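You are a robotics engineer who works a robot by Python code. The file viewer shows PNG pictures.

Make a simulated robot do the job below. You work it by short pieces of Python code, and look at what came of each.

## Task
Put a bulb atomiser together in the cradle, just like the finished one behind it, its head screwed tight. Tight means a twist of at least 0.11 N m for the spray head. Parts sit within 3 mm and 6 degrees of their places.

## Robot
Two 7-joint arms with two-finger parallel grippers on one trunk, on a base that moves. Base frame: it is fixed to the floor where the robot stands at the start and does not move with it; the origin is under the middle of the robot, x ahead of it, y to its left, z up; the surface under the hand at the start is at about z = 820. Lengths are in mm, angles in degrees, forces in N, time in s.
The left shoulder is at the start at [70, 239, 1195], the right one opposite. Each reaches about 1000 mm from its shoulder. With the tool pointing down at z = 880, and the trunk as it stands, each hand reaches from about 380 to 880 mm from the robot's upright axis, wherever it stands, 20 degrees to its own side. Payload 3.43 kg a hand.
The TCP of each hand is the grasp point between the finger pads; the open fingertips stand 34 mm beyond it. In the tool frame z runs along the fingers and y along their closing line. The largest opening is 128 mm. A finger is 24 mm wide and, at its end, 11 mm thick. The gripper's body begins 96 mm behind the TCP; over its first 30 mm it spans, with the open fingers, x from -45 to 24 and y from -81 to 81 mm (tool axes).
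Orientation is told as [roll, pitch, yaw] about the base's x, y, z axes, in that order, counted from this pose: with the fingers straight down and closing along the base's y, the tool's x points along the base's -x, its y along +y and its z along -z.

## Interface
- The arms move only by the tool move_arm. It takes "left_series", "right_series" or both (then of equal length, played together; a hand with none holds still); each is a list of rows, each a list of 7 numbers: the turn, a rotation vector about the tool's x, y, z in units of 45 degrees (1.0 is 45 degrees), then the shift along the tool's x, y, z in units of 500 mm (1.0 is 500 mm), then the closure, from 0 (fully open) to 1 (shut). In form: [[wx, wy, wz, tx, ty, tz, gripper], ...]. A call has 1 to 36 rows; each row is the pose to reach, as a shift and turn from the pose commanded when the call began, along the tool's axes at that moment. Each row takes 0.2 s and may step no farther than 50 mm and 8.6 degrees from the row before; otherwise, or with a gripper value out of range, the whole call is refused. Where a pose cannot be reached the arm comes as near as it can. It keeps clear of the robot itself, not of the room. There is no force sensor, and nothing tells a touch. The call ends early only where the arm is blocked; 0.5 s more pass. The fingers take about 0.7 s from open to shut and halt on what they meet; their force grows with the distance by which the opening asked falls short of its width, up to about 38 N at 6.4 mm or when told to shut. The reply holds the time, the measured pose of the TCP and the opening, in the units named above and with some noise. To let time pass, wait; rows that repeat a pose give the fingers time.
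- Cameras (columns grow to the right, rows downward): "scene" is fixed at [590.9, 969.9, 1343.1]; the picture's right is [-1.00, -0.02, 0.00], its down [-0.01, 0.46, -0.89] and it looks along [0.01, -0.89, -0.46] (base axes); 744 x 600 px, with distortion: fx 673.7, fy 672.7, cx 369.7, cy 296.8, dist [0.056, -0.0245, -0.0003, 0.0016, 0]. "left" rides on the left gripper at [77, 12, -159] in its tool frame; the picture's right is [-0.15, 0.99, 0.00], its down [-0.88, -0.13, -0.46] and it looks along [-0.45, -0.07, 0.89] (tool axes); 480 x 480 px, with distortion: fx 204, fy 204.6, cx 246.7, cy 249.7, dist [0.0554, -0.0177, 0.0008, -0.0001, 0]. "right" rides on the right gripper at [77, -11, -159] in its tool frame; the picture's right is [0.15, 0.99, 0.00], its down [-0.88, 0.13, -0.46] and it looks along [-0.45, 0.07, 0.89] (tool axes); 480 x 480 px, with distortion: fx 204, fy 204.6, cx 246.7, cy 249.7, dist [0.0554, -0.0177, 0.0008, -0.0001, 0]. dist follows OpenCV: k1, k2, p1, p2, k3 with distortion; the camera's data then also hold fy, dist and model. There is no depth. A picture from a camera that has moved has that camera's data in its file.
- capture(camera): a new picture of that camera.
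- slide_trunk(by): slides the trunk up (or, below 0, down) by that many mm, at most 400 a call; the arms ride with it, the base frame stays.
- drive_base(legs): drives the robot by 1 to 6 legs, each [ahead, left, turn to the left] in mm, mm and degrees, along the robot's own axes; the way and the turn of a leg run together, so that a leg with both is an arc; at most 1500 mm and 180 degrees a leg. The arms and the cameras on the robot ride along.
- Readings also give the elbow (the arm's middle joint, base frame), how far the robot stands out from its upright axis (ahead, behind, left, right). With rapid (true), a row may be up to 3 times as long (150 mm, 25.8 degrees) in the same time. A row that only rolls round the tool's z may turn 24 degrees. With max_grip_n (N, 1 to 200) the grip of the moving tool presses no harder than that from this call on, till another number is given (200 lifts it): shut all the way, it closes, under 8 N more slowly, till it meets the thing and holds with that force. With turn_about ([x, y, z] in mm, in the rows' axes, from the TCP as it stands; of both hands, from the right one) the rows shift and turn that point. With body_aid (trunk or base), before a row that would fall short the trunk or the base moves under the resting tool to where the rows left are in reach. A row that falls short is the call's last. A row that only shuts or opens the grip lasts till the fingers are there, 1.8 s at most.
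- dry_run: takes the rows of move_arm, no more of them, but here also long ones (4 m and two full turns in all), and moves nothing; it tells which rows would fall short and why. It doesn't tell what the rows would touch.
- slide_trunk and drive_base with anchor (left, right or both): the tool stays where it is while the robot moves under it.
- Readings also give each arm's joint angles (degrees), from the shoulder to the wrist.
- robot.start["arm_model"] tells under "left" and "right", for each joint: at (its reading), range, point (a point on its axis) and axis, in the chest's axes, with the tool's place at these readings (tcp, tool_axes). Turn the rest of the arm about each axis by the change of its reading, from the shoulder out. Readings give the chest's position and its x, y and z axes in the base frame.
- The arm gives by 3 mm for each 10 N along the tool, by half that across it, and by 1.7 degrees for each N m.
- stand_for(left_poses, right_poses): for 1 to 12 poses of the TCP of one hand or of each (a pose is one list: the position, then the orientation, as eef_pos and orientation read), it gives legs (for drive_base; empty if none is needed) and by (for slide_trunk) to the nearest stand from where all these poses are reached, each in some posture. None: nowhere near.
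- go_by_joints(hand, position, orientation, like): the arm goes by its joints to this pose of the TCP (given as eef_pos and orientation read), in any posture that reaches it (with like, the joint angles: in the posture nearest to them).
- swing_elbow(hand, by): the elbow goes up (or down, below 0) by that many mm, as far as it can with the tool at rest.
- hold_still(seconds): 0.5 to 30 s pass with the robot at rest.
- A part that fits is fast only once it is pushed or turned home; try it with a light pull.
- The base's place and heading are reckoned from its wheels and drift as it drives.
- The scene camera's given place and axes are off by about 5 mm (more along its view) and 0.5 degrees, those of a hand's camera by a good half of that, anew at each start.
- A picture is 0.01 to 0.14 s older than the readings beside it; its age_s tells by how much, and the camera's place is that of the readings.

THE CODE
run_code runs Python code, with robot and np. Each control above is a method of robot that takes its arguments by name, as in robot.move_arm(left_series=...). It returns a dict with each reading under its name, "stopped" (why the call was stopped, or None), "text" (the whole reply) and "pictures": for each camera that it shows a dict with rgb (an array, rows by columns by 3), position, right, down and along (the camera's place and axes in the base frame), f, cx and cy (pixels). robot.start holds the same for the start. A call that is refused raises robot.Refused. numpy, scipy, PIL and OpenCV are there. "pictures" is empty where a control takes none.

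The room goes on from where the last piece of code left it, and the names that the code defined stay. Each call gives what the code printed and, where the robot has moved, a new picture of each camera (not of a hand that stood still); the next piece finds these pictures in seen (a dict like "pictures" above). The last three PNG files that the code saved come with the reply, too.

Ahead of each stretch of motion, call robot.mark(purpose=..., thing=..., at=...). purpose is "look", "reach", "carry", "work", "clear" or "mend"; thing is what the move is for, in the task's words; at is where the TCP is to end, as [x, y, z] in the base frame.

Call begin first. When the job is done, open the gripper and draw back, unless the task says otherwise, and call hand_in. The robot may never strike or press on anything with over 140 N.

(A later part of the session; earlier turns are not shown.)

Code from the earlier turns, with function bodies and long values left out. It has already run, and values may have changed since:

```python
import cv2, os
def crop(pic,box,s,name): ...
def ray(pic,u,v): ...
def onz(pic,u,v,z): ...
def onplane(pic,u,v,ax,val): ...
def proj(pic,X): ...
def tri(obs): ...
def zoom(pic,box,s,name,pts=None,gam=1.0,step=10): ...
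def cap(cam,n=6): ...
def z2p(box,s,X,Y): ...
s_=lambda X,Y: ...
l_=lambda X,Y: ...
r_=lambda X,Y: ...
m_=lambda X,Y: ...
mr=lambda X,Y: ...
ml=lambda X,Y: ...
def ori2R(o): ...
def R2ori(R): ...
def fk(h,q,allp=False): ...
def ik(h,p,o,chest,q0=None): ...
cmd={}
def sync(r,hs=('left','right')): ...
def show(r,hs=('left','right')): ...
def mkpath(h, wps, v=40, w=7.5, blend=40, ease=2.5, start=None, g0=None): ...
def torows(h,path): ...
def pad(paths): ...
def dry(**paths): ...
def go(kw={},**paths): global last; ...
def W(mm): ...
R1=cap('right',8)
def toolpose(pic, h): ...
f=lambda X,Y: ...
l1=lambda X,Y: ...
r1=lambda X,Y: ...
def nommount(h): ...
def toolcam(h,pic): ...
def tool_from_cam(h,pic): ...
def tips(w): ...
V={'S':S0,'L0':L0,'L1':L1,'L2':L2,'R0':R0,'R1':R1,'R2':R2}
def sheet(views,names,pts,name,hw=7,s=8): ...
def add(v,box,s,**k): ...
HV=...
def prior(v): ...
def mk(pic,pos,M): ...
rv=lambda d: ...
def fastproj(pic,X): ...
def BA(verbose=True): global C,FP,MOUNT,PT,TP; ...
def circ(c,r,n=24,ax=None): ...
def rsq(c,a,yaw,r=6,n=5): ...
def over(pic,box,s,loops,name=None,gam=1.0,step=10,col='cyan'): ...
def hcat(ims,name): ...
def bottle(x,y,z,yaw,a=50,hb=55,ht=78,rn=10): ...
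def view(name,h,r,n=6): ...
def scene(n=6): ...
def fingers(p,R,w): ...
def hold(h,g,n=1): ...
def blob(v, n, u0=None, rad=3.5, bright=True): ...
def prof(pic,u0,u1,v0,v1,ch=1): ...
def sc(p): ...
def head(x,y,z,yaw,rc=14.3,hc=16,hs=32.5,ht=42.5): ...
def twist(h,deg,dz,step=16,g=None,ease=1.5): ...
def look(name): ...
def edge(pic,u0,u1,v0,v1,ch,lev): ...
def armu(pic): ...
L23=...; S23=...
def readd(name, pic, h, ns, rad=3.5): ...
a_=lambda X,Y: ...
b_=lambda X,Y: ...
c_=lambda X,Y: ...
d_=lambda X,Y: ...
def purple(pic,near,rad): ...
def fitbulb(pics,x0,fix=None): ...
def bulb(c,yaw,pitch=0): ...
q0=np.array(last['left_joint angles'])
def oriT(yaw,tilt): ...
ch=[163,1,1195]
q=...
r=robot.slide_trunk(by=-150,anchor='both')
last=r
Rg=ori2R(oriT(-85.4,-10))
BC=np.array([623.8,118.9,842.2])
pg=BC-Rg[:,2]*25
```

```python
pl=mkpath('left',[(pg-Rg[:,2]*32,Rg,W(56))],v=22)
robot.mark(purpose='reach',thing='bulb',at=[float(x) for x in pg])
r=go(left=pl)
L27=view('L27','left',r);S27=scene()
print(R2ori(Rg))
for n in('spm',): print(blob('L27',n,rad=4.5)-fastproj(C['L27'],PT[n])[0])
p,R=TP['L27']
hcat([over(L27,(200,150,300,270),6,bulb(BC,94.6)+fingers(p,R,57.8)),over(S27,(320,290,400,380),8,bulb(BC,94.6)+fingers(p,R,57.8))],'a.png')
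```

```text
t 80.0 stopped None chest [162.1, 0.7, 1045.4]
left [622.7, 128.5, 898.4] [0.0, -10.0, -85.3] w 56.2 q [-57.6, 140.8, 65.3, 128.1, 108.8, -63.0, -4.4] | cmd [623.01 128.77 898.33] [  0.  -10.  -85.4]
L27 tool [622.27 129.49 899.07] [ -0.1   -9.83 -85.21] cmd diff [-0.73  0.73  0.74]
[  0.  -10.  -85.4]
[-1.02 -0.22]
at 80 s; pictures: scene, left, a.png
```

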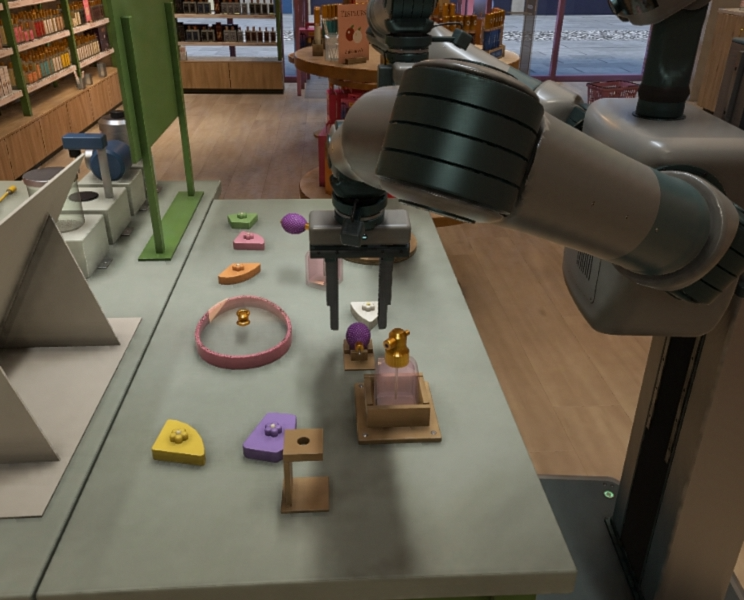

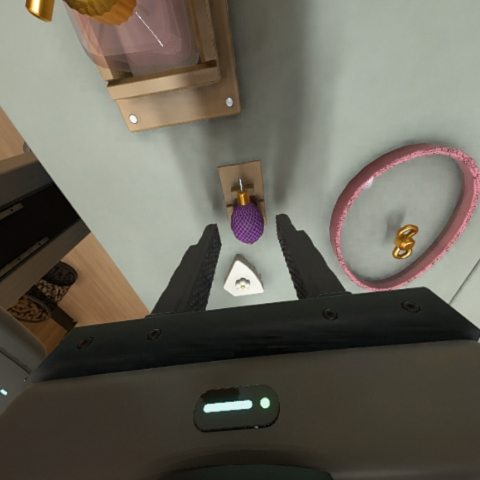

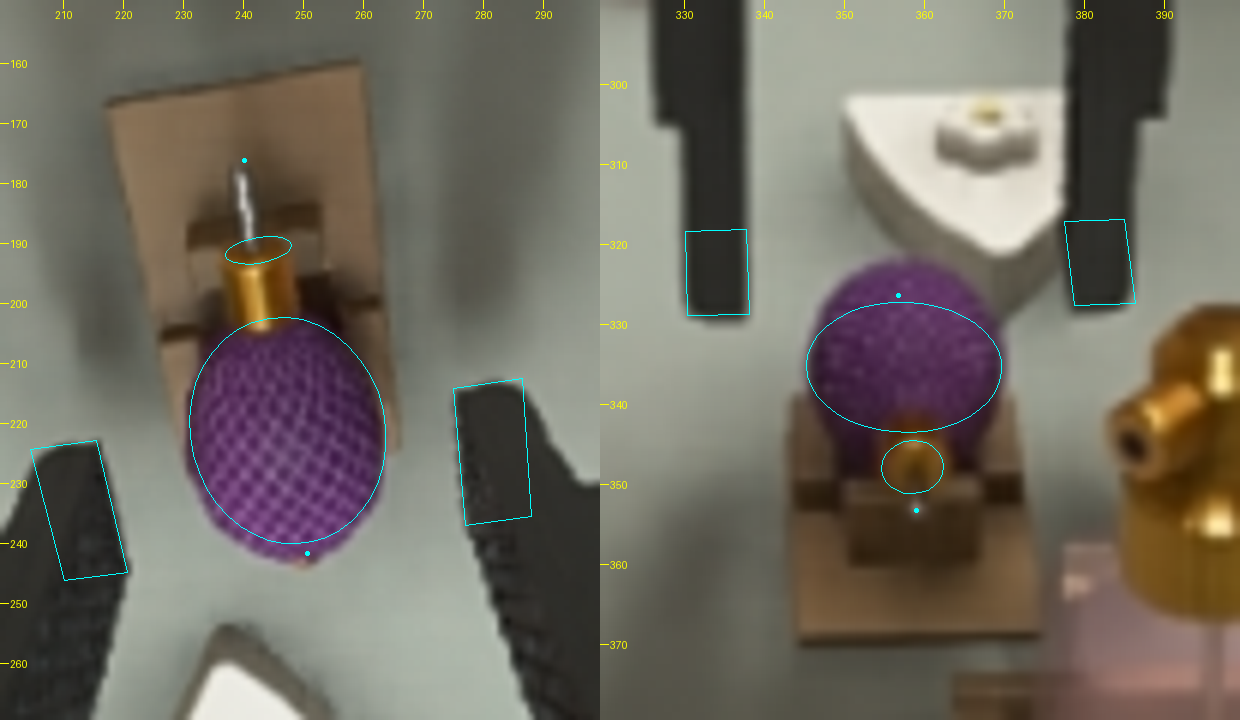

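```python
pl=mkpath('left',[(pg+[0,-0.5,0.3],Rg,W(48))],v=12,ease=1.5)
r=go(left=pl)
L28a=view('L28a','left',r)
r=go(kw=dict(max_grip_n=28),left=hold('left',1.0))
L28=view('L28','left',r);S28=scene(10)
p,R=TP['L28']
hcat([over(L28,(200,160,300,275),6,bulb(BC,94.6)+fingers(p,R,r['left_width']+1.8)),over(S28,(325,300,395,380),9,bulb(BC,94.6)+fingers(p,R,r['left_width']+1.8))],'a.png')
hcat([zoom(L28a,(215,165,280,275),8,None),zoom(L28,(215,165,280,275),8,None)],'b.png')
```

```text
t 81.9 stopped None chest [162.2, 0.6, 1045.4]
left [622.8, 121.4, 867.9] [0.2, -10.0, -85.4] w 47.9 q [-60.0, 142.4, 62.8, 129.2, 104.0, -59.7, -1.6] | cmd [623.45 122.73 867.12] [  0.  -10.  -85.4]
L28a tool [622.28 122.82 866.7 ] [  0.2   -9.94 -85.31] cmd diff [-1.17  0.09 -0.42]
t 83.1 stopped None chest [162.1, 0.6, 1045.4]
left [623.3, 121.1, 868.0] [0.2, -10.1, -85.4] w 35.6 q [-60.0, 142.4, 62.8, 129.1, 104.1, -59.6, -1.8] | cmd [623.45 122.73 867.12] [  0.  -10.  -85.4]
L28 tool [623.7  122.49 867.05] [  0.09  -9.91 -85.35] cmd diff [ 0.25 -0.24 -0.07]
at 83 s; pictures: scene, left, a.png, b.png
```

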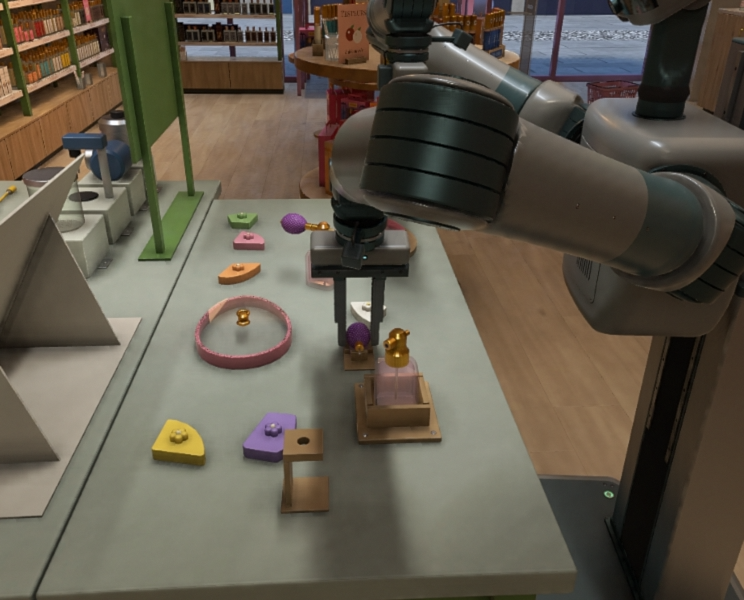

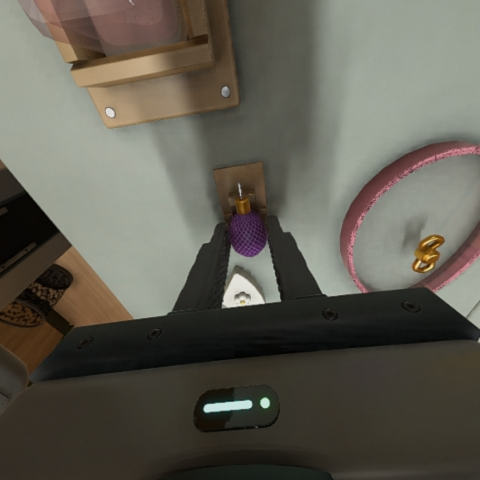

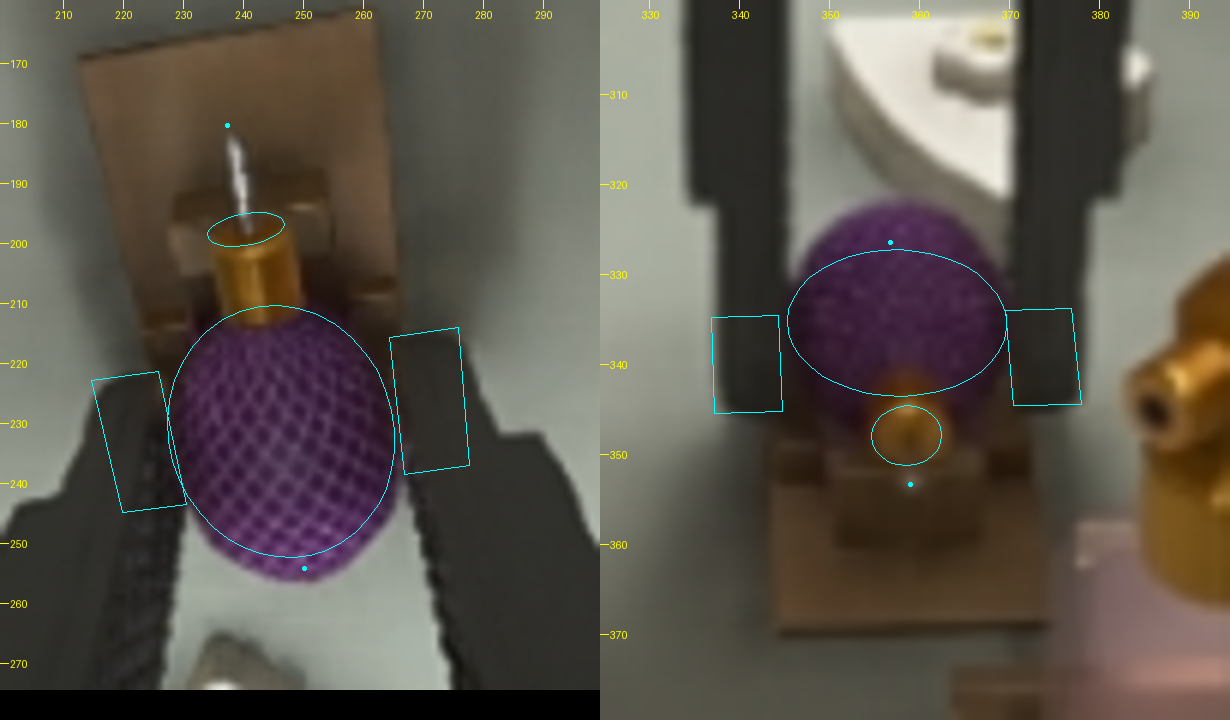

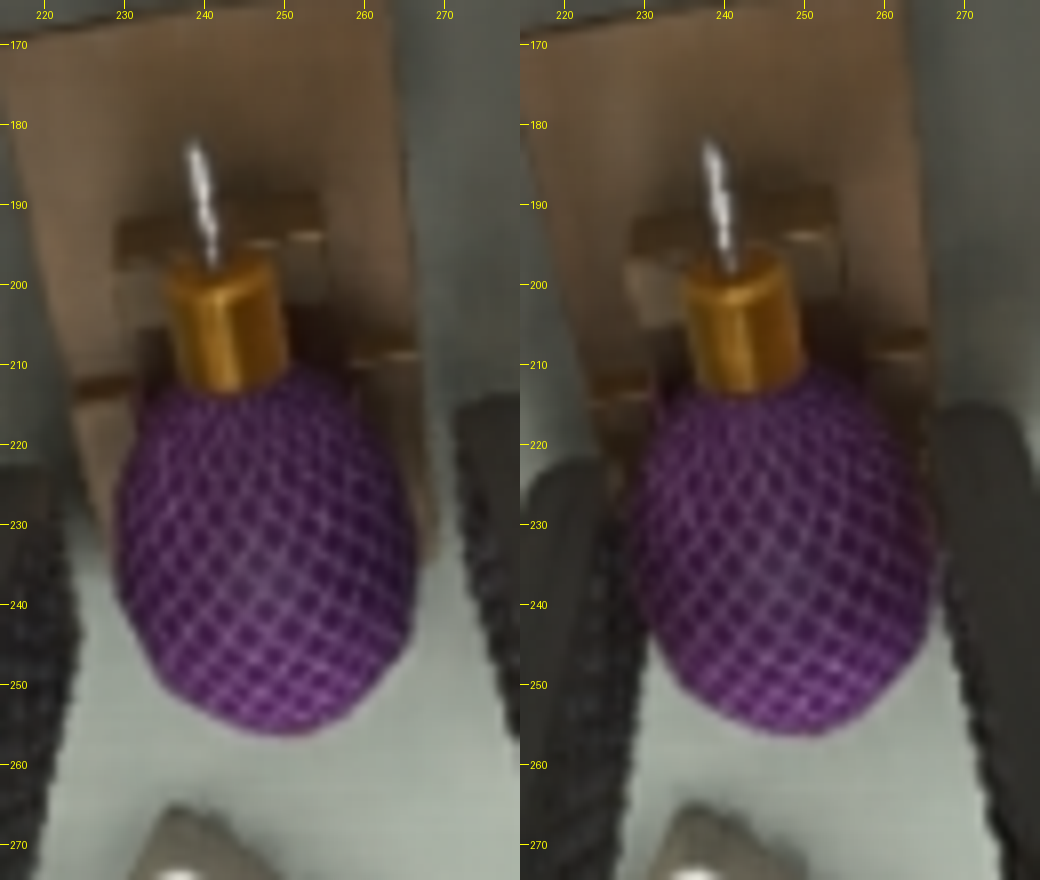

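```python
for n in('spm','smm'): print(blob('L28',n,rad=6)-fastproj(C['L28'],PT[n])[0])
for n in('smm',): print(blob('L27',n,rad=5)-fastproj(C['L27'],PT[n])[0])
for n in('smm','spm','pu'): print(blob('R26',n,rad=3)-fastproj(C['R26'],PT[n])[0])
del V['L28a'],HV['L28a'],V['R25'],HV['R25']
BA(False)
for v in('L27','L28','R26'): print(v,TP[v][0],R2ori(TP[v][1]))
def darkc(pic,u,rad=2.5):
    g=pic['rgb'][...,0].astype(float);u=np.array(u,float)
    for it in range(4):
        x0,y0=int(round(u[0])),int(round(u[1]));yy,xx=np.mgrid[y0-4:y0+5,x0-4:x0+5];p=g[y0-4:y0+5,x0-4:x0+5]
        m=np.hypot(xx-u[0],yy-u[1])<=rad;w=np.clip((p[m].min()+p[m].max())/2-p,0,None)*m;u=np.array([(w*xx).sum(),(w*yy).sum()])/w.sum()
    return u
print(darkc(S28,(386,345)),darkc(S23,(386,345)),darkc(L23,(247.8,218.3)))
print('hole',tri([(C['S'],*darkc(S23,(386,345))),(C['L23'],*darkc(L23,(247.8,218.3)))]))
H=head(570.6,270.7,896.6,52.5)
hcat([over(sc(S28),(375,320,420,372),12,H,step=5,gam=.8),over(C['L26'],(130,10,200,100),8,H,step=5)],'a.png')
over(C['L23'],(225,205,270,270),12,H,'b.png',step=5)
```

```text
[-0.16 -0.62]
[-0.11  0.73]
[-2.03  0.29]
[-0.29 -0.75]
[-0.44  0.51]
[-0.22  0.55]
rms 0.52821000378158 L [-0.98 -0.3   5.34 -0.22  0.08  0.12] R [ 0.04  3.14 -3.27  0.03 -0.02  0.32] S [ 0.4   1.43  2.36  0.49 -0.1  -0.42] odo [-1.15  0.17 -0.03] fing [ 1.81 -0.47  0.33]
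L27 [623.02 129.4  898.65] [ -0.07  -9.86 -85.23]
L28 [623.56 122.47 867.11] [  0.08  -9.9  -85.4 ]
R26 [ 558.58 -120.61 1050.75] [ 0.03 -0.07  4.78]
[386.16 345.23] [385.97 345.22] [247.94 218.37]
hole (array([583.97, 287.75, 928.08]), [0.4, 0.4])
at 83 s; pictures: a.png, b.png
```

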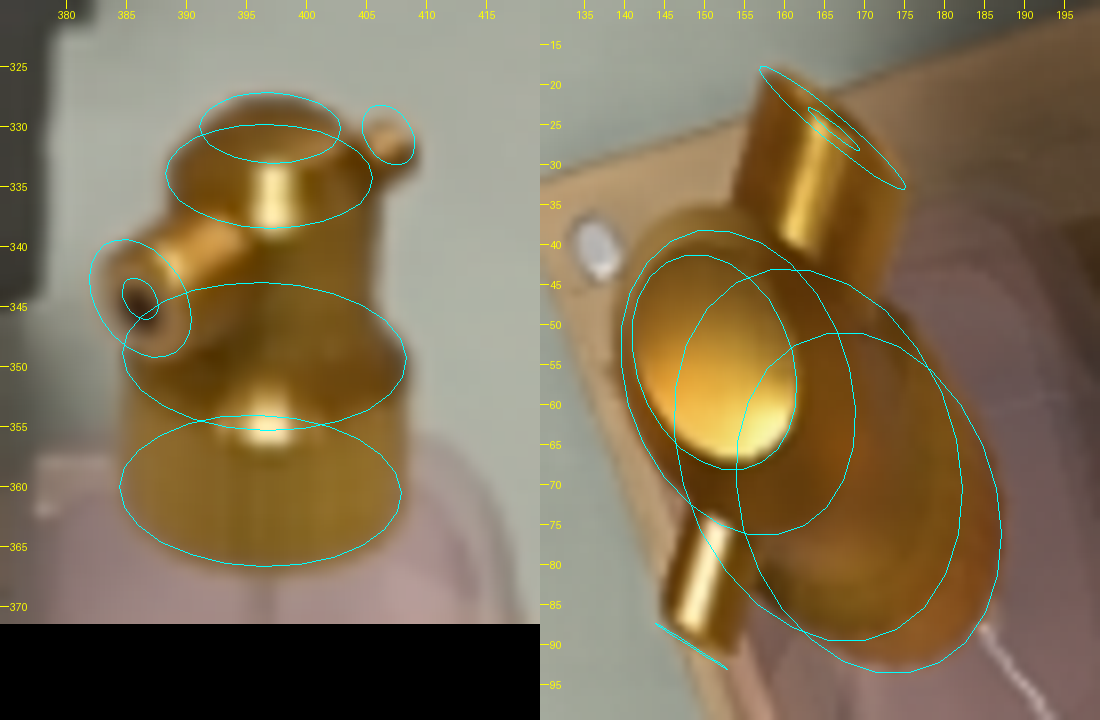

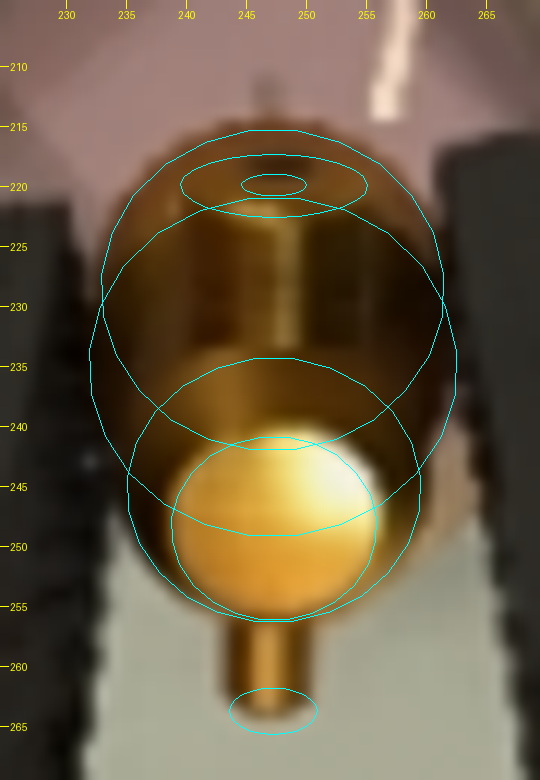

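```python
p,R=TP['L28']
tipW=onz(C['L28'],237.9,181.3,842.3);print(tipW)
TIP=R.T@(tipW-p);DIR=R.T@np.array([np.cos(np.radians(94.6)),np.sin(np.radians(94.6)),0]);print(TIP,DIR)
HOLE=np.array([583.7,287.7,928.2]);SY=52.3;sd=np.array([np.cos(np.radians(SY)),np.sin(np.radians(SY)),0])
def at_tip(X,yaw,tilt=-10):
    R=ori2R(oriT(yaw,tilt));return np.array(X)-R@TIP,R
p1,R1_=at_tip(HOLE+sd*16,30)
print(p1)
pl=mkpath('left',[(cmd['left'][0]+[5,3,75],Rg,1),([690,235,962],ori2R(oriT(-30,-10)),1),(p1+[22,2,3],ori2R(oriT(18,-10)),1),(p1,R1_,1)],v=32,w=8,blend=40,ease=2.5)
for p_,R_,g in pl: print(p_.round(0),(p_+R_@TIP).round(0),end=' | ')
dry(left=pl)
```

```text
[620.03 168.11 842.3 ]
[49.37  0.12 16.57] [ 0.99  0.   -0.17]
[633.16 323.12 953.09]
[624. 123. 873.] [620. 169. 848.] | [625. 124. 892.] [622. 169. 867.] | [627. 126. 919.] [624. 171. 894.] | [632. 133. 938.] [627. 178. 913.] | [640. 145. 946.] [628. 190. 921.] | [648. 160. 948.] [631. 203. 924.] | [657. 176. 951.] [634. 215. 926.] | [665. 191. 954.] [637. 227. 929.] | [674. 206. 957.] [641. 238. 932.] | [682. 221. 959.] [645. 249. 934.] | [686. 236. 961.] [646. 258. 936.] | [684. 250. 961.] [641. 268. 936.] | [678. 265. 960.] [634. 276. 935.] | [673. 279. 959.] [627. 285. 934.] | [667. 294. 958.] [622. 293. 933.] | [662. 308. 957.] [617. 301. 932.] | [655. 321. 956.] [611. 308. 931.] | [644. 324. 955.] [603. 306. 930.] | [636. 323. 953.] [596. 302. 929.] | [633. 323. 953.] [593. 300. 928.] | 20 every row is in reach
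at 83 s; pictures: scene
```

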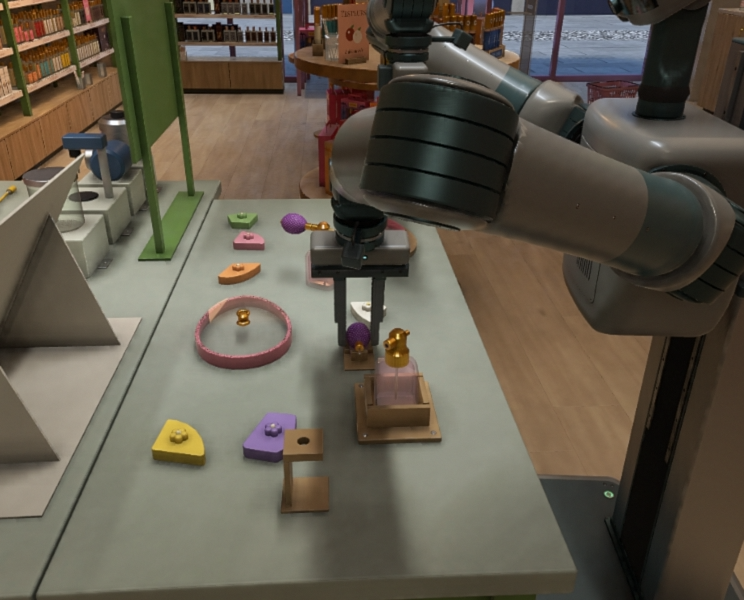

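```python
robot.mark(purpose='carry',thing='bulb',at=[float(x) for x in p1])
r=go(left=pl)
L29=view('L29','left',r,10);S29=scene(10);R29=dict(C['R26'],rgb=cap('right',10)['rgb'])
p,R=TP['L29'];tp=p+R@TIP;print(tp)
M_=[[tp],[tp-14.5*R@DIR],[HOLE]]
hcat([over(L29,(200,135,275,215),9,M_,step=5),over(S29,(345,320,410,380),11,M_,step=5,gam=.8)],'a.png')
zoom(R29,(430,220,480,300),12,'b.png')
for n in('smm','smp','spm','spp'): print(n,fastproj(L29,PT[n]))
```

```text
t 87.7 stopped None chest [162.8, 0.7, 1045.4]
left [632.0, 323.4, 951.5] [0.1, -9.9, 30.1] w 35.6 q [-33.4, 126.4, 43.9, 129.3, 105.9, -75.0, 92.2] | cmd [633.16 323.12 953.09] [  0. -10.  30.]
L29 tool [632.82 324.02 952.15] [ 0.02 -9.78 30.2 ] cmd diff [-0.33  0.89 -0.94]
[593.15 301.07 927.44]
smm [[173.9  46.5]]
smp [[278.13  89.92]]
spm [[168.47 144.77]]
spp [[252.96 171.76]]
at 88 s; pictures: scene, left, a.png, b.png
```

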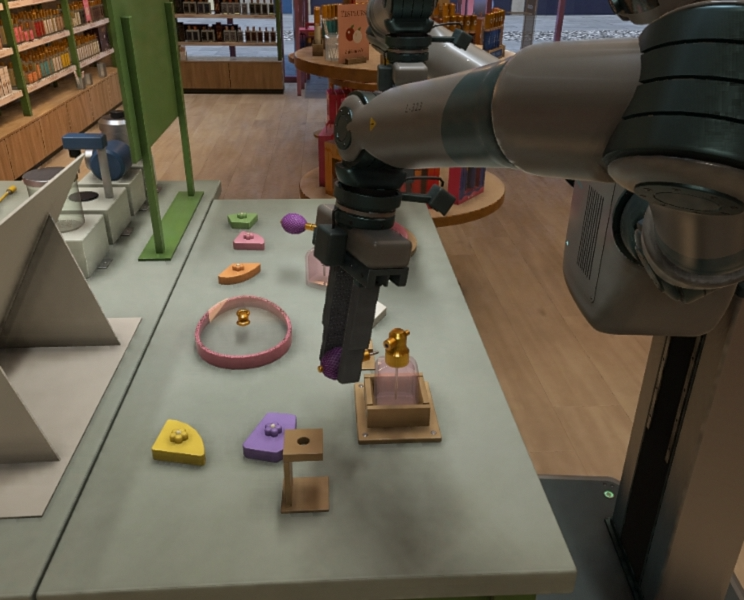

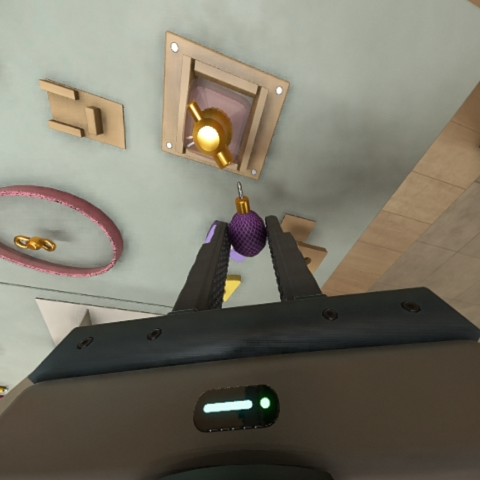

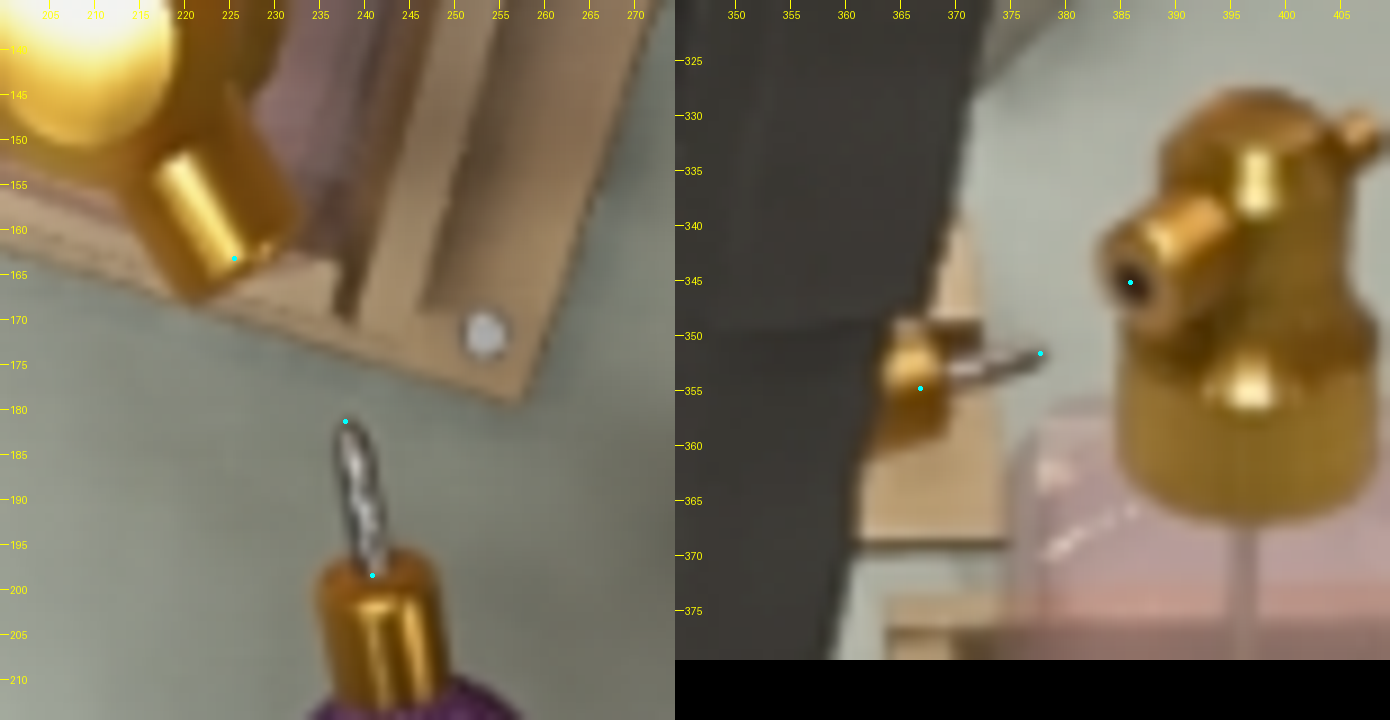

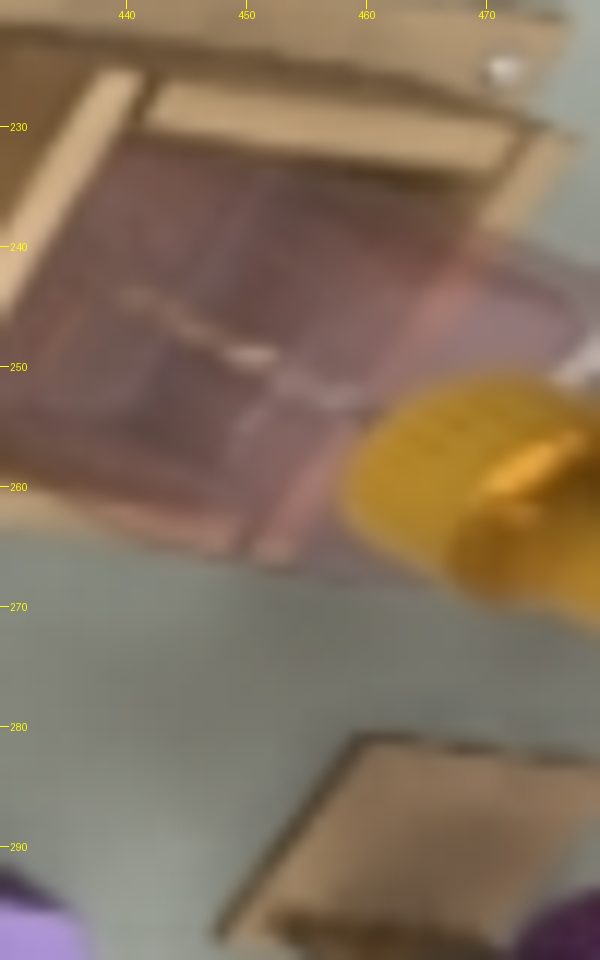

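```python
for n in('smm','smp','spm','spp'): blob('L29',n,rad=4.5)
BA(False);p,R=TP['L29'];print(p,R2ori(R),p-cmd['left'][0])
c=C['L29'];Sc=C['S']
tp,e=tri([(c,238.0,181.0),(Sc,378.3,351.6)]);print('tip',tp,e,R.T@(tp-p))
hp,e=tri([(c,226.7,163.3),(Sc,386.15,345.2)]);print('hole',hp,e)
nz,e=tri([(c,192.8,102.5),(Sc,406.8,331.3)]);print('nozzle',nz,e)
zoom(c,(175,90,245,180),11,'a.png',step=5,pts=[(192.8,102.5),(226.7,163.3)])
a=onz(c,238.0,181.0,tp[2]);b=onz(c,247.3,233,tp[2]);print('bulb dir',np.degrees(np.arctan2(*(b-a)[[1,0]])))
b=onz(c,241.3,199,tp[2]);print(np.degrees(np.arctan2(*(b-a)[[1,0]])))
print('socket dir',np.degrees(np.arctan2(*(hp-onz(c,192.8,102.5,hp[2]))[[1,0]])))
```

```text
rms 0.5244352484239064 L [-0.98 -0.29  5.25 -0.22  0.08  0.12] R [ 0.05  3.17 -3.38  0.03 -0.02  0.32] S [ 0.45  1.34  2.3   0.49 -0.1  -0.42] odo [-1.15  0.18 -0.03] fing [ 1.83 -0.47  0.27]
[632.87 323.74 952.06] [ 0.01 -9.77 30.2 ] [-0.28  0.62 -1.02]
tip [592.69 300.79 927.46] [0.2, 0.2] [49.78  0.38 16.39]
hole [583.36 288.2  928.59] [0.0, 0.0]
nozzle [557.61 257.18 929.9 ] [0.7, 0.7]
bulb dir 30.539485893672758
30.798312592895968
socket dir 49.80493781863788
at 88 s; pictures: a.png
```

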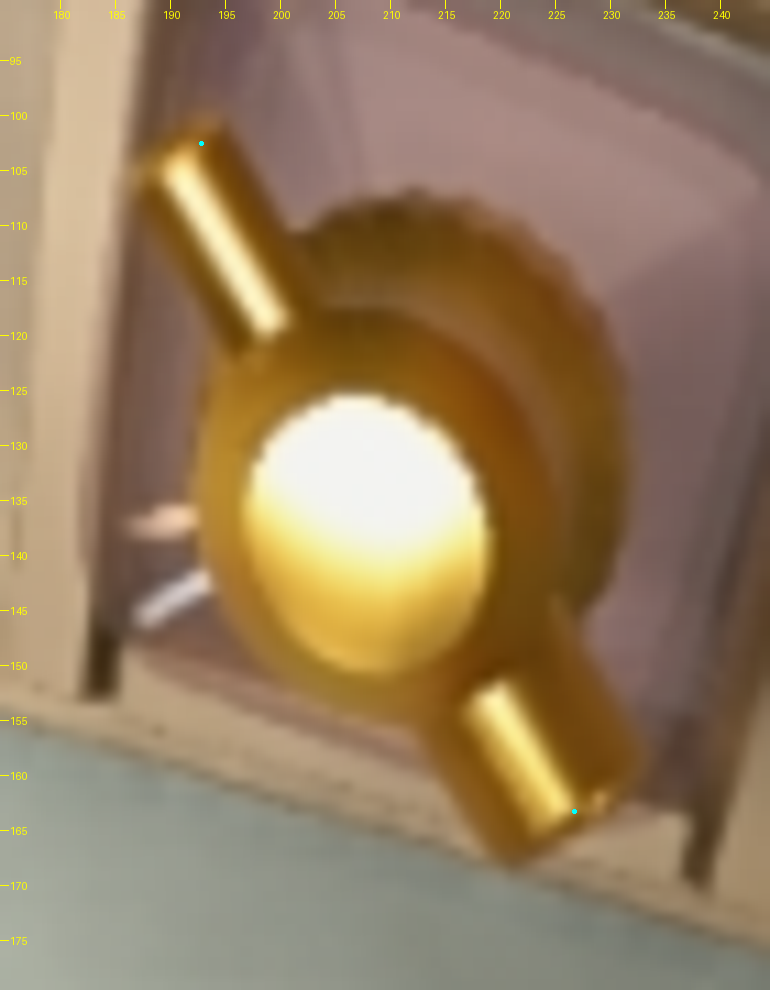

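```python
print('socket dir',np.degrees(np.arctan2(*(hp-onz(c,190.5,103.2,hp[2]))[[1,0]])))
OFF=np.array([-0.28,0.62,-1.0]);TIP=cmd['left'][1].T@(tp-cmd['left'][0]-OFF);print(TIP)
HOLE=np.array([583.4,288.15,928.5])
def at_tip(X,yaw,tilt=-10):
    R=ori2R(oriT(yaw,tilt));return np.array(X)-R@TIP-OFF,R
pl=[(*at_tip(HOLE+sd*d+[0,0,dz],y),1.0) for d,dz,y in [(14.5,-0.8,33),(12,-0.4,40),(8.5,-0.1,47),(5,0,51),(3,0,51.7)]]
robot.mark(purpose='carry',thing='bulb',at=[float(x) for x in pl[-1][0]])
r=go(left=pl)
L30=view('L30','left',r,10);S30=scene(10)
for n in('smm','smp','spm'): blob('L30',n,rad=4.5)
BA(False);p,R=TP['L30'];print(p,R2ori(R),p-cmd['left'][0])
M_=[[HOLE],[HOLE+3*sd]]
hcat([over(C['L30'],(205,140,275,215),10,M_,step=5),over(S30,(355,320,410,380),12,M_,step=5,gam=.8)],'a.png')
```

```text
socket dir 51.89514784683617
[49.85  0.22 16.21]
t 89.6 stopped None chest [162.1, 0.3, 1044.0]
left [614.6, 325.8, 953.8] [-0.2, -9.7, 51.7] w 35.6 q [-30.6, 128.4, 41.2, 130.8, 108.3, -76.0, 114.2] | cmd [614.37 326.09 954.12] [ -0.  -10.   51.7]
L30 tool [615.26 326.27 953.72] [-0.13 -9.68 51.74] cmd diff [ 0.89  0.19 -0.4 ]
rms 0.5239894797950363 L [-0.96 -0.25  5.08 -0.23  0.08  0.13] R [ 0.05  3.23 -3.53  0.02 -0.02  0.32] S [ 0.43  1.2   2.24  0.49 -0.1  -0.41] odo [-1.14  0.16 -0.03] fing [ 1.84 -0.47  0.12]
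[614.63 326.35 953.59] [-0.1  -9.67 51.72] [ 0.26  0.26 -0.53]
at 90 s; pictures: scene, left, a.png
```

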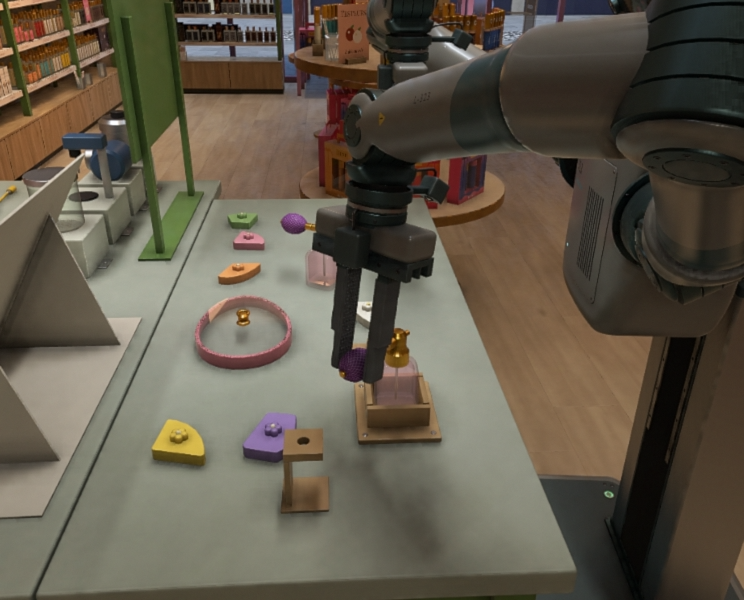

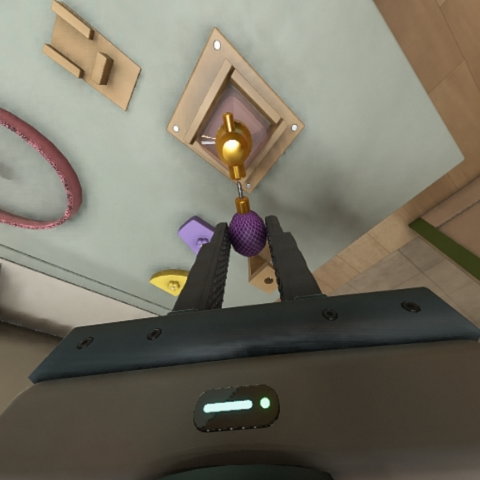

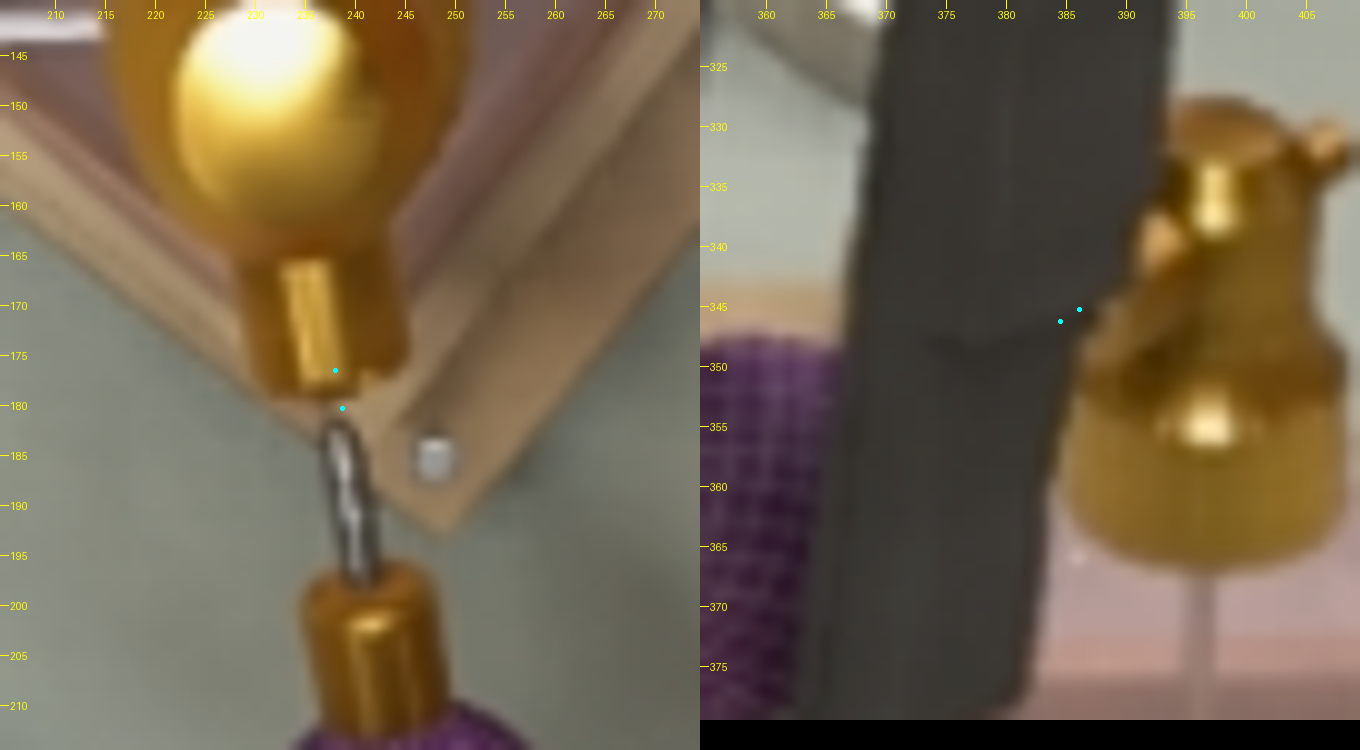

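```python
lat=np.array([-sd[1],sd[0],0])
def push(d,side=0,dz=0,v=3):
    return mkpath('left',[(cmd['left'][0]-sd*d+lat*side+[0,0,dz],cmd['left'][1],1.0)],v=v,ease=1)
def look2(name):
    Lx=view(name,'left',last,8);Sx=scene(8);del V[name],HV[name]
    hcat([zoom(Lx,(205,130,275,220),8,None,step=5),zoom(Sx,(345,315,435,415),7.2,None,step=5,gam=.8)],'a.png')
    return Lx,Sx
robot.mark(purpose='work',thing='bulb',at=[float(x) for x in cmd['left'][0]-sd*18])
r=go(left=push(9.5,0.3,-0.2))
L31,S31=look2('L31')
def shift(a,b,box):
    A=a['rgb'][box[1]:box[3],box[0]:box[2]].astype(np.float32).mean(2);Bf=b['rgb'].astype(np.float32).mean(2)
    Wm=np.array([[1,0,box[0]],[0,1,box[1]]],np.float32)
    m=cv2.matchTemplate(Bf[box[1]-12:box[3]+12,box[0]-12:box[2]+12],A,cv2.TM_CCOEFF_NORMED);_,_,_,loc=cv2.minMaxLoc(m);Wm[:,2]+=np.array(loc)-12
    cc,Wm=cv2.findTransformECC(A,Bf,Wm,cv2.MOTION_TRANSLATION,(3,50,1e-5),None,1);return Wm[:,2]-box[:2],round(cc,2)
print('nozzle shift',shift(S30,S31,(401,325,414,342)),'collar',shift(S30,S31,(397,345,412,370)))
```

```text
t 91.0 stopped None chest [162.1, 0.3, 1044.0]
left [607.7, 318.0, 953.2] [-0.2, -9.7, 51.7] w 35.6 q [-30.5, 129.2, 41.5, 131.9, 108.7, -75.5, 115.6] | cmd [608.32 318.75 953.92] [ -0.  -10.   51.7]
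L31 tool [608.35 319.04 953.26] [-0.08 -9.63 51.61] cmd diff [ 0.03  0.29 -0.66]
nozzle shift (array([-0.02, -0.3 ]), 1.0) collar (array([ 0.02, -0.43]), 1.0)
at 91 s; pictures: scene, left, a.png
```

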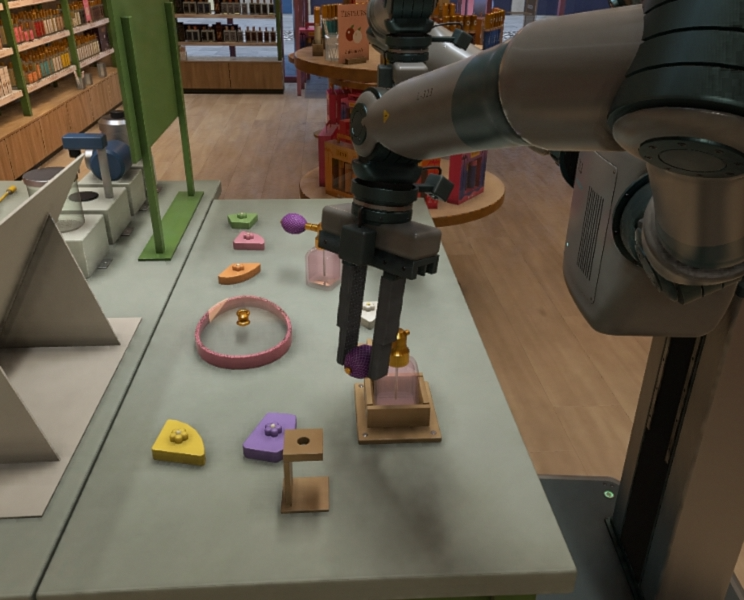

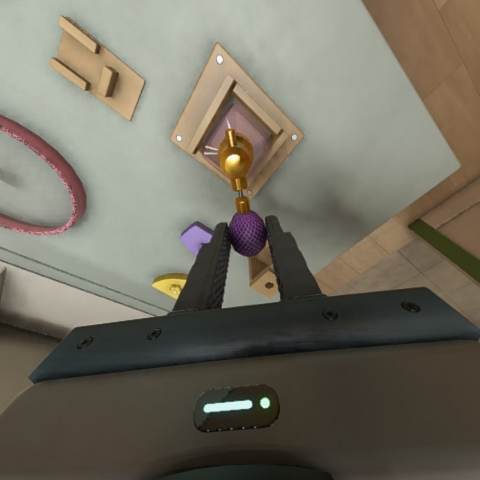

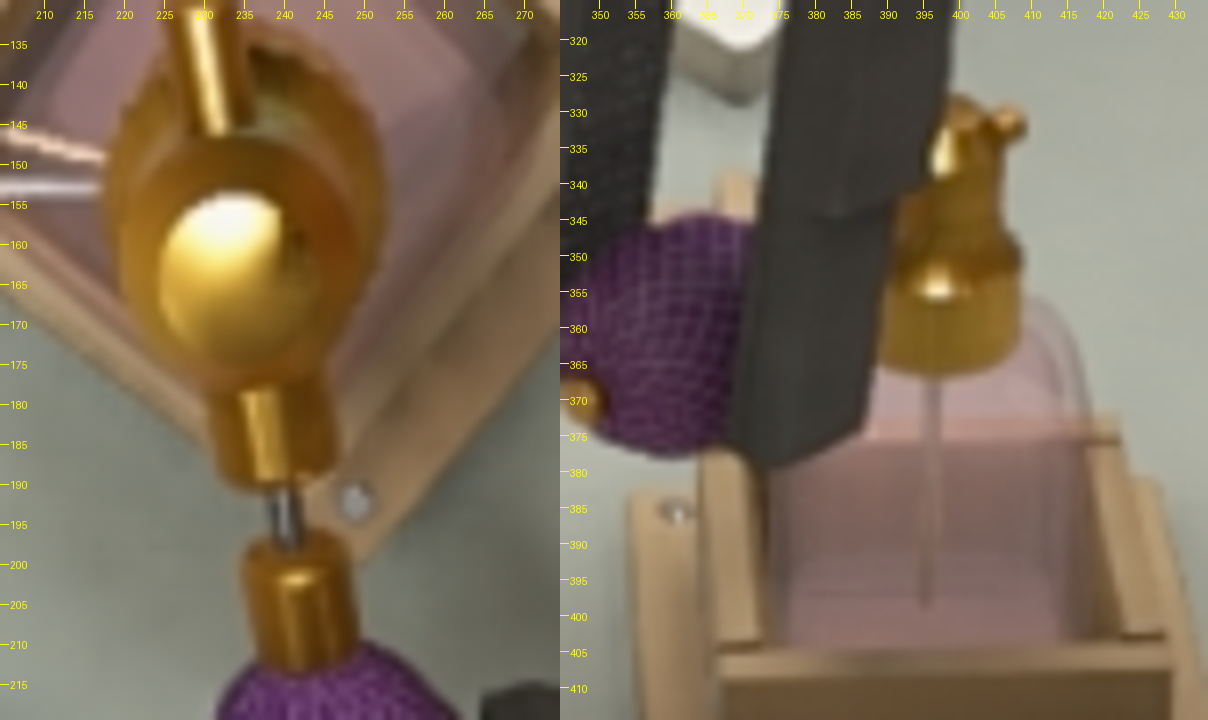

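```python
r=go(left=push(10.5))
L32,S32=look2('L32')
for f_ in (lambda:shift(S30,S32,(404,325,414,342)),lambda:shift(S30,S32,(399,345,412,370)),lambda:shift(S30,S32,(391,380,400,402))):
    try: print(f_())
    except Exception as e: print('x')
```

```text
t 92.2 stopped None chest [162.2, 0.6, 1044.1]
left [601.6, 311.9, 953.2] [-0.1, -9.9, 51.8] w 35.6 q [-30.2, 130.2, 41.9, 133.0, 109.1, -74.9, 117.3] | cmd [601.9  310.45 953.92] [ -0.  -10.   51.7]
L32 tool [603.26 312.58 953.38] [-0.02 -9.84 51.88] cmd diff [ 1.36  2.13 -0.54]
(array([ 0.17, -1.17]), 0.99)
(array([ 0.22, -1.11]), 1.0)
(array([ 0.12, -1.05]), 0.8)
at 92 s; pictures: scene, left, a.png
```

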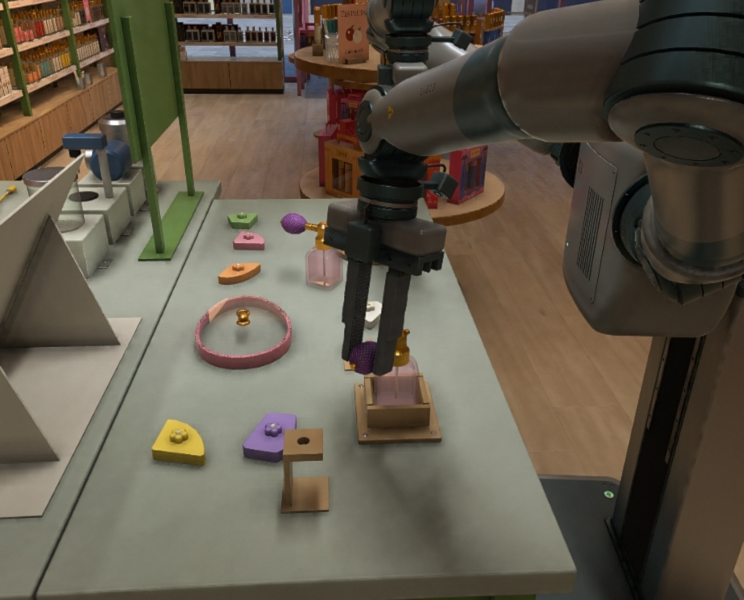

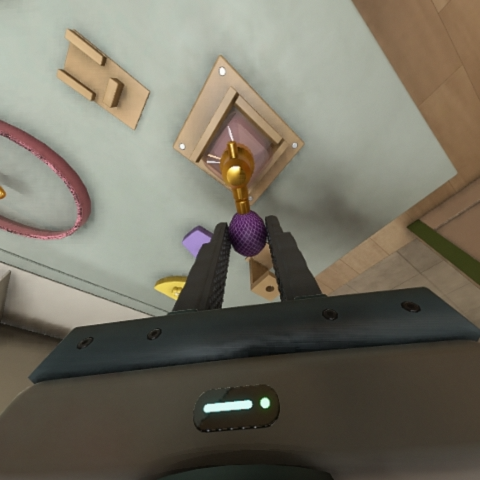

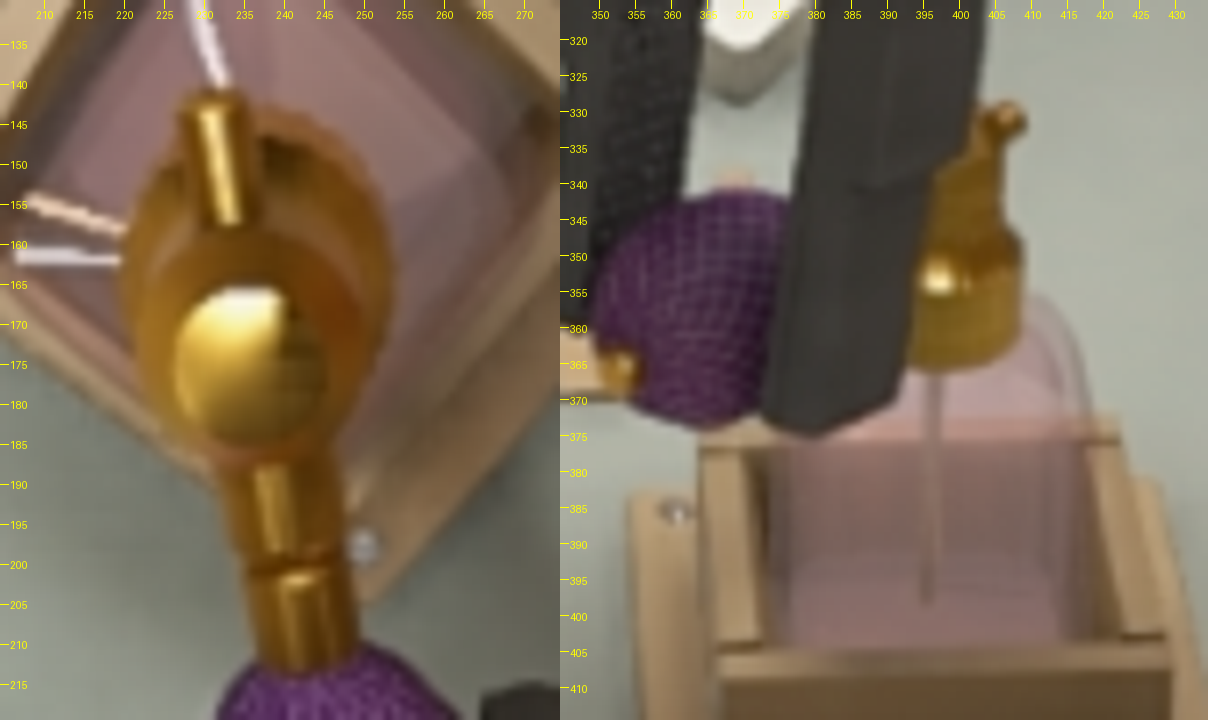

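```python
tcam=mk(L32,*MOUNT['left'])
Rc=ori2R(oriT(51.7,-10));up=Rc.T@np.array([0,0,1.]);dT=Rc.T@(-sd)
def tcirc(c,r):
    t=np.linspace(0,2*np.pi,30);return c+r*(np.outer(np.cos(t),[0,1,0])+np.outer(np.sin(t),up))
def joint(gap):
    F=TIP-14.5*dT;Mo=F+gap*dT;A=Mo+21.3*dT
    t=np.linspace(0,2*np.pi,30);hc=lambda c,r:c+r*(np.outer(np.cos(t),[0,1,0])+np.outer(np.sin(t),dT))
    return [tcirc(F,5.6),tcirc(Mo,6.3),tcirc(A+19.7*dT,3.3),hc(A+10.6*up,7)]
hcat([over(dict(tcam,rgb=L30['rgb']),(215,105,260,215),8,joint(18.0),step=5),over(dict(tcam,rgb=L31['rgb']),(215,115,260,225),8,joint(8.5),step=5),over(tcam,(215,125,260,235),8,joint(0.0),step=5)],'a.png')
hcat([zoom(L32,(222,175,260,220),16,None,step=5),zoom(R1,(236,212,266,245),20,None,step=5)],'b.png')
# finished one: distance from the head's axis to the bulb's centre
mb=fitbulb([C['R1'],C['S'],C['L1']],np.array([742,-128,921,156,0,23.5,17.6]),fix=np.array([23.47,17.54]))
print('model: axis to bulb centre',np.hypot(mb[0]-690.9,mb[1]+104.7))
```

```text
Traceback (most recent call last):
  File "code61", line 13, in <module>
    mb=fitbulb([C['R1'],C['S'],C['L1']],np.array([742,-128,921,156,0,23.5,17.6]),fix=np.array([23.47,17.54]))
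  File "code47", line 27, in fitbulb
    s=least_squares(f,x0,loss='cauchy',f_scale=0.4);print('bulb',s.x,np.median(np.abs(s.fun)));return s.x
  File "code47", line 25, in f
    if fix: o.append((x[5:7]-fix)*100)
       ^^^
ValueError: The truth value of an array with more than one element is ambiguous. Use a.any() or a.all()
at 92 s; pictures: a.png, b.png
```

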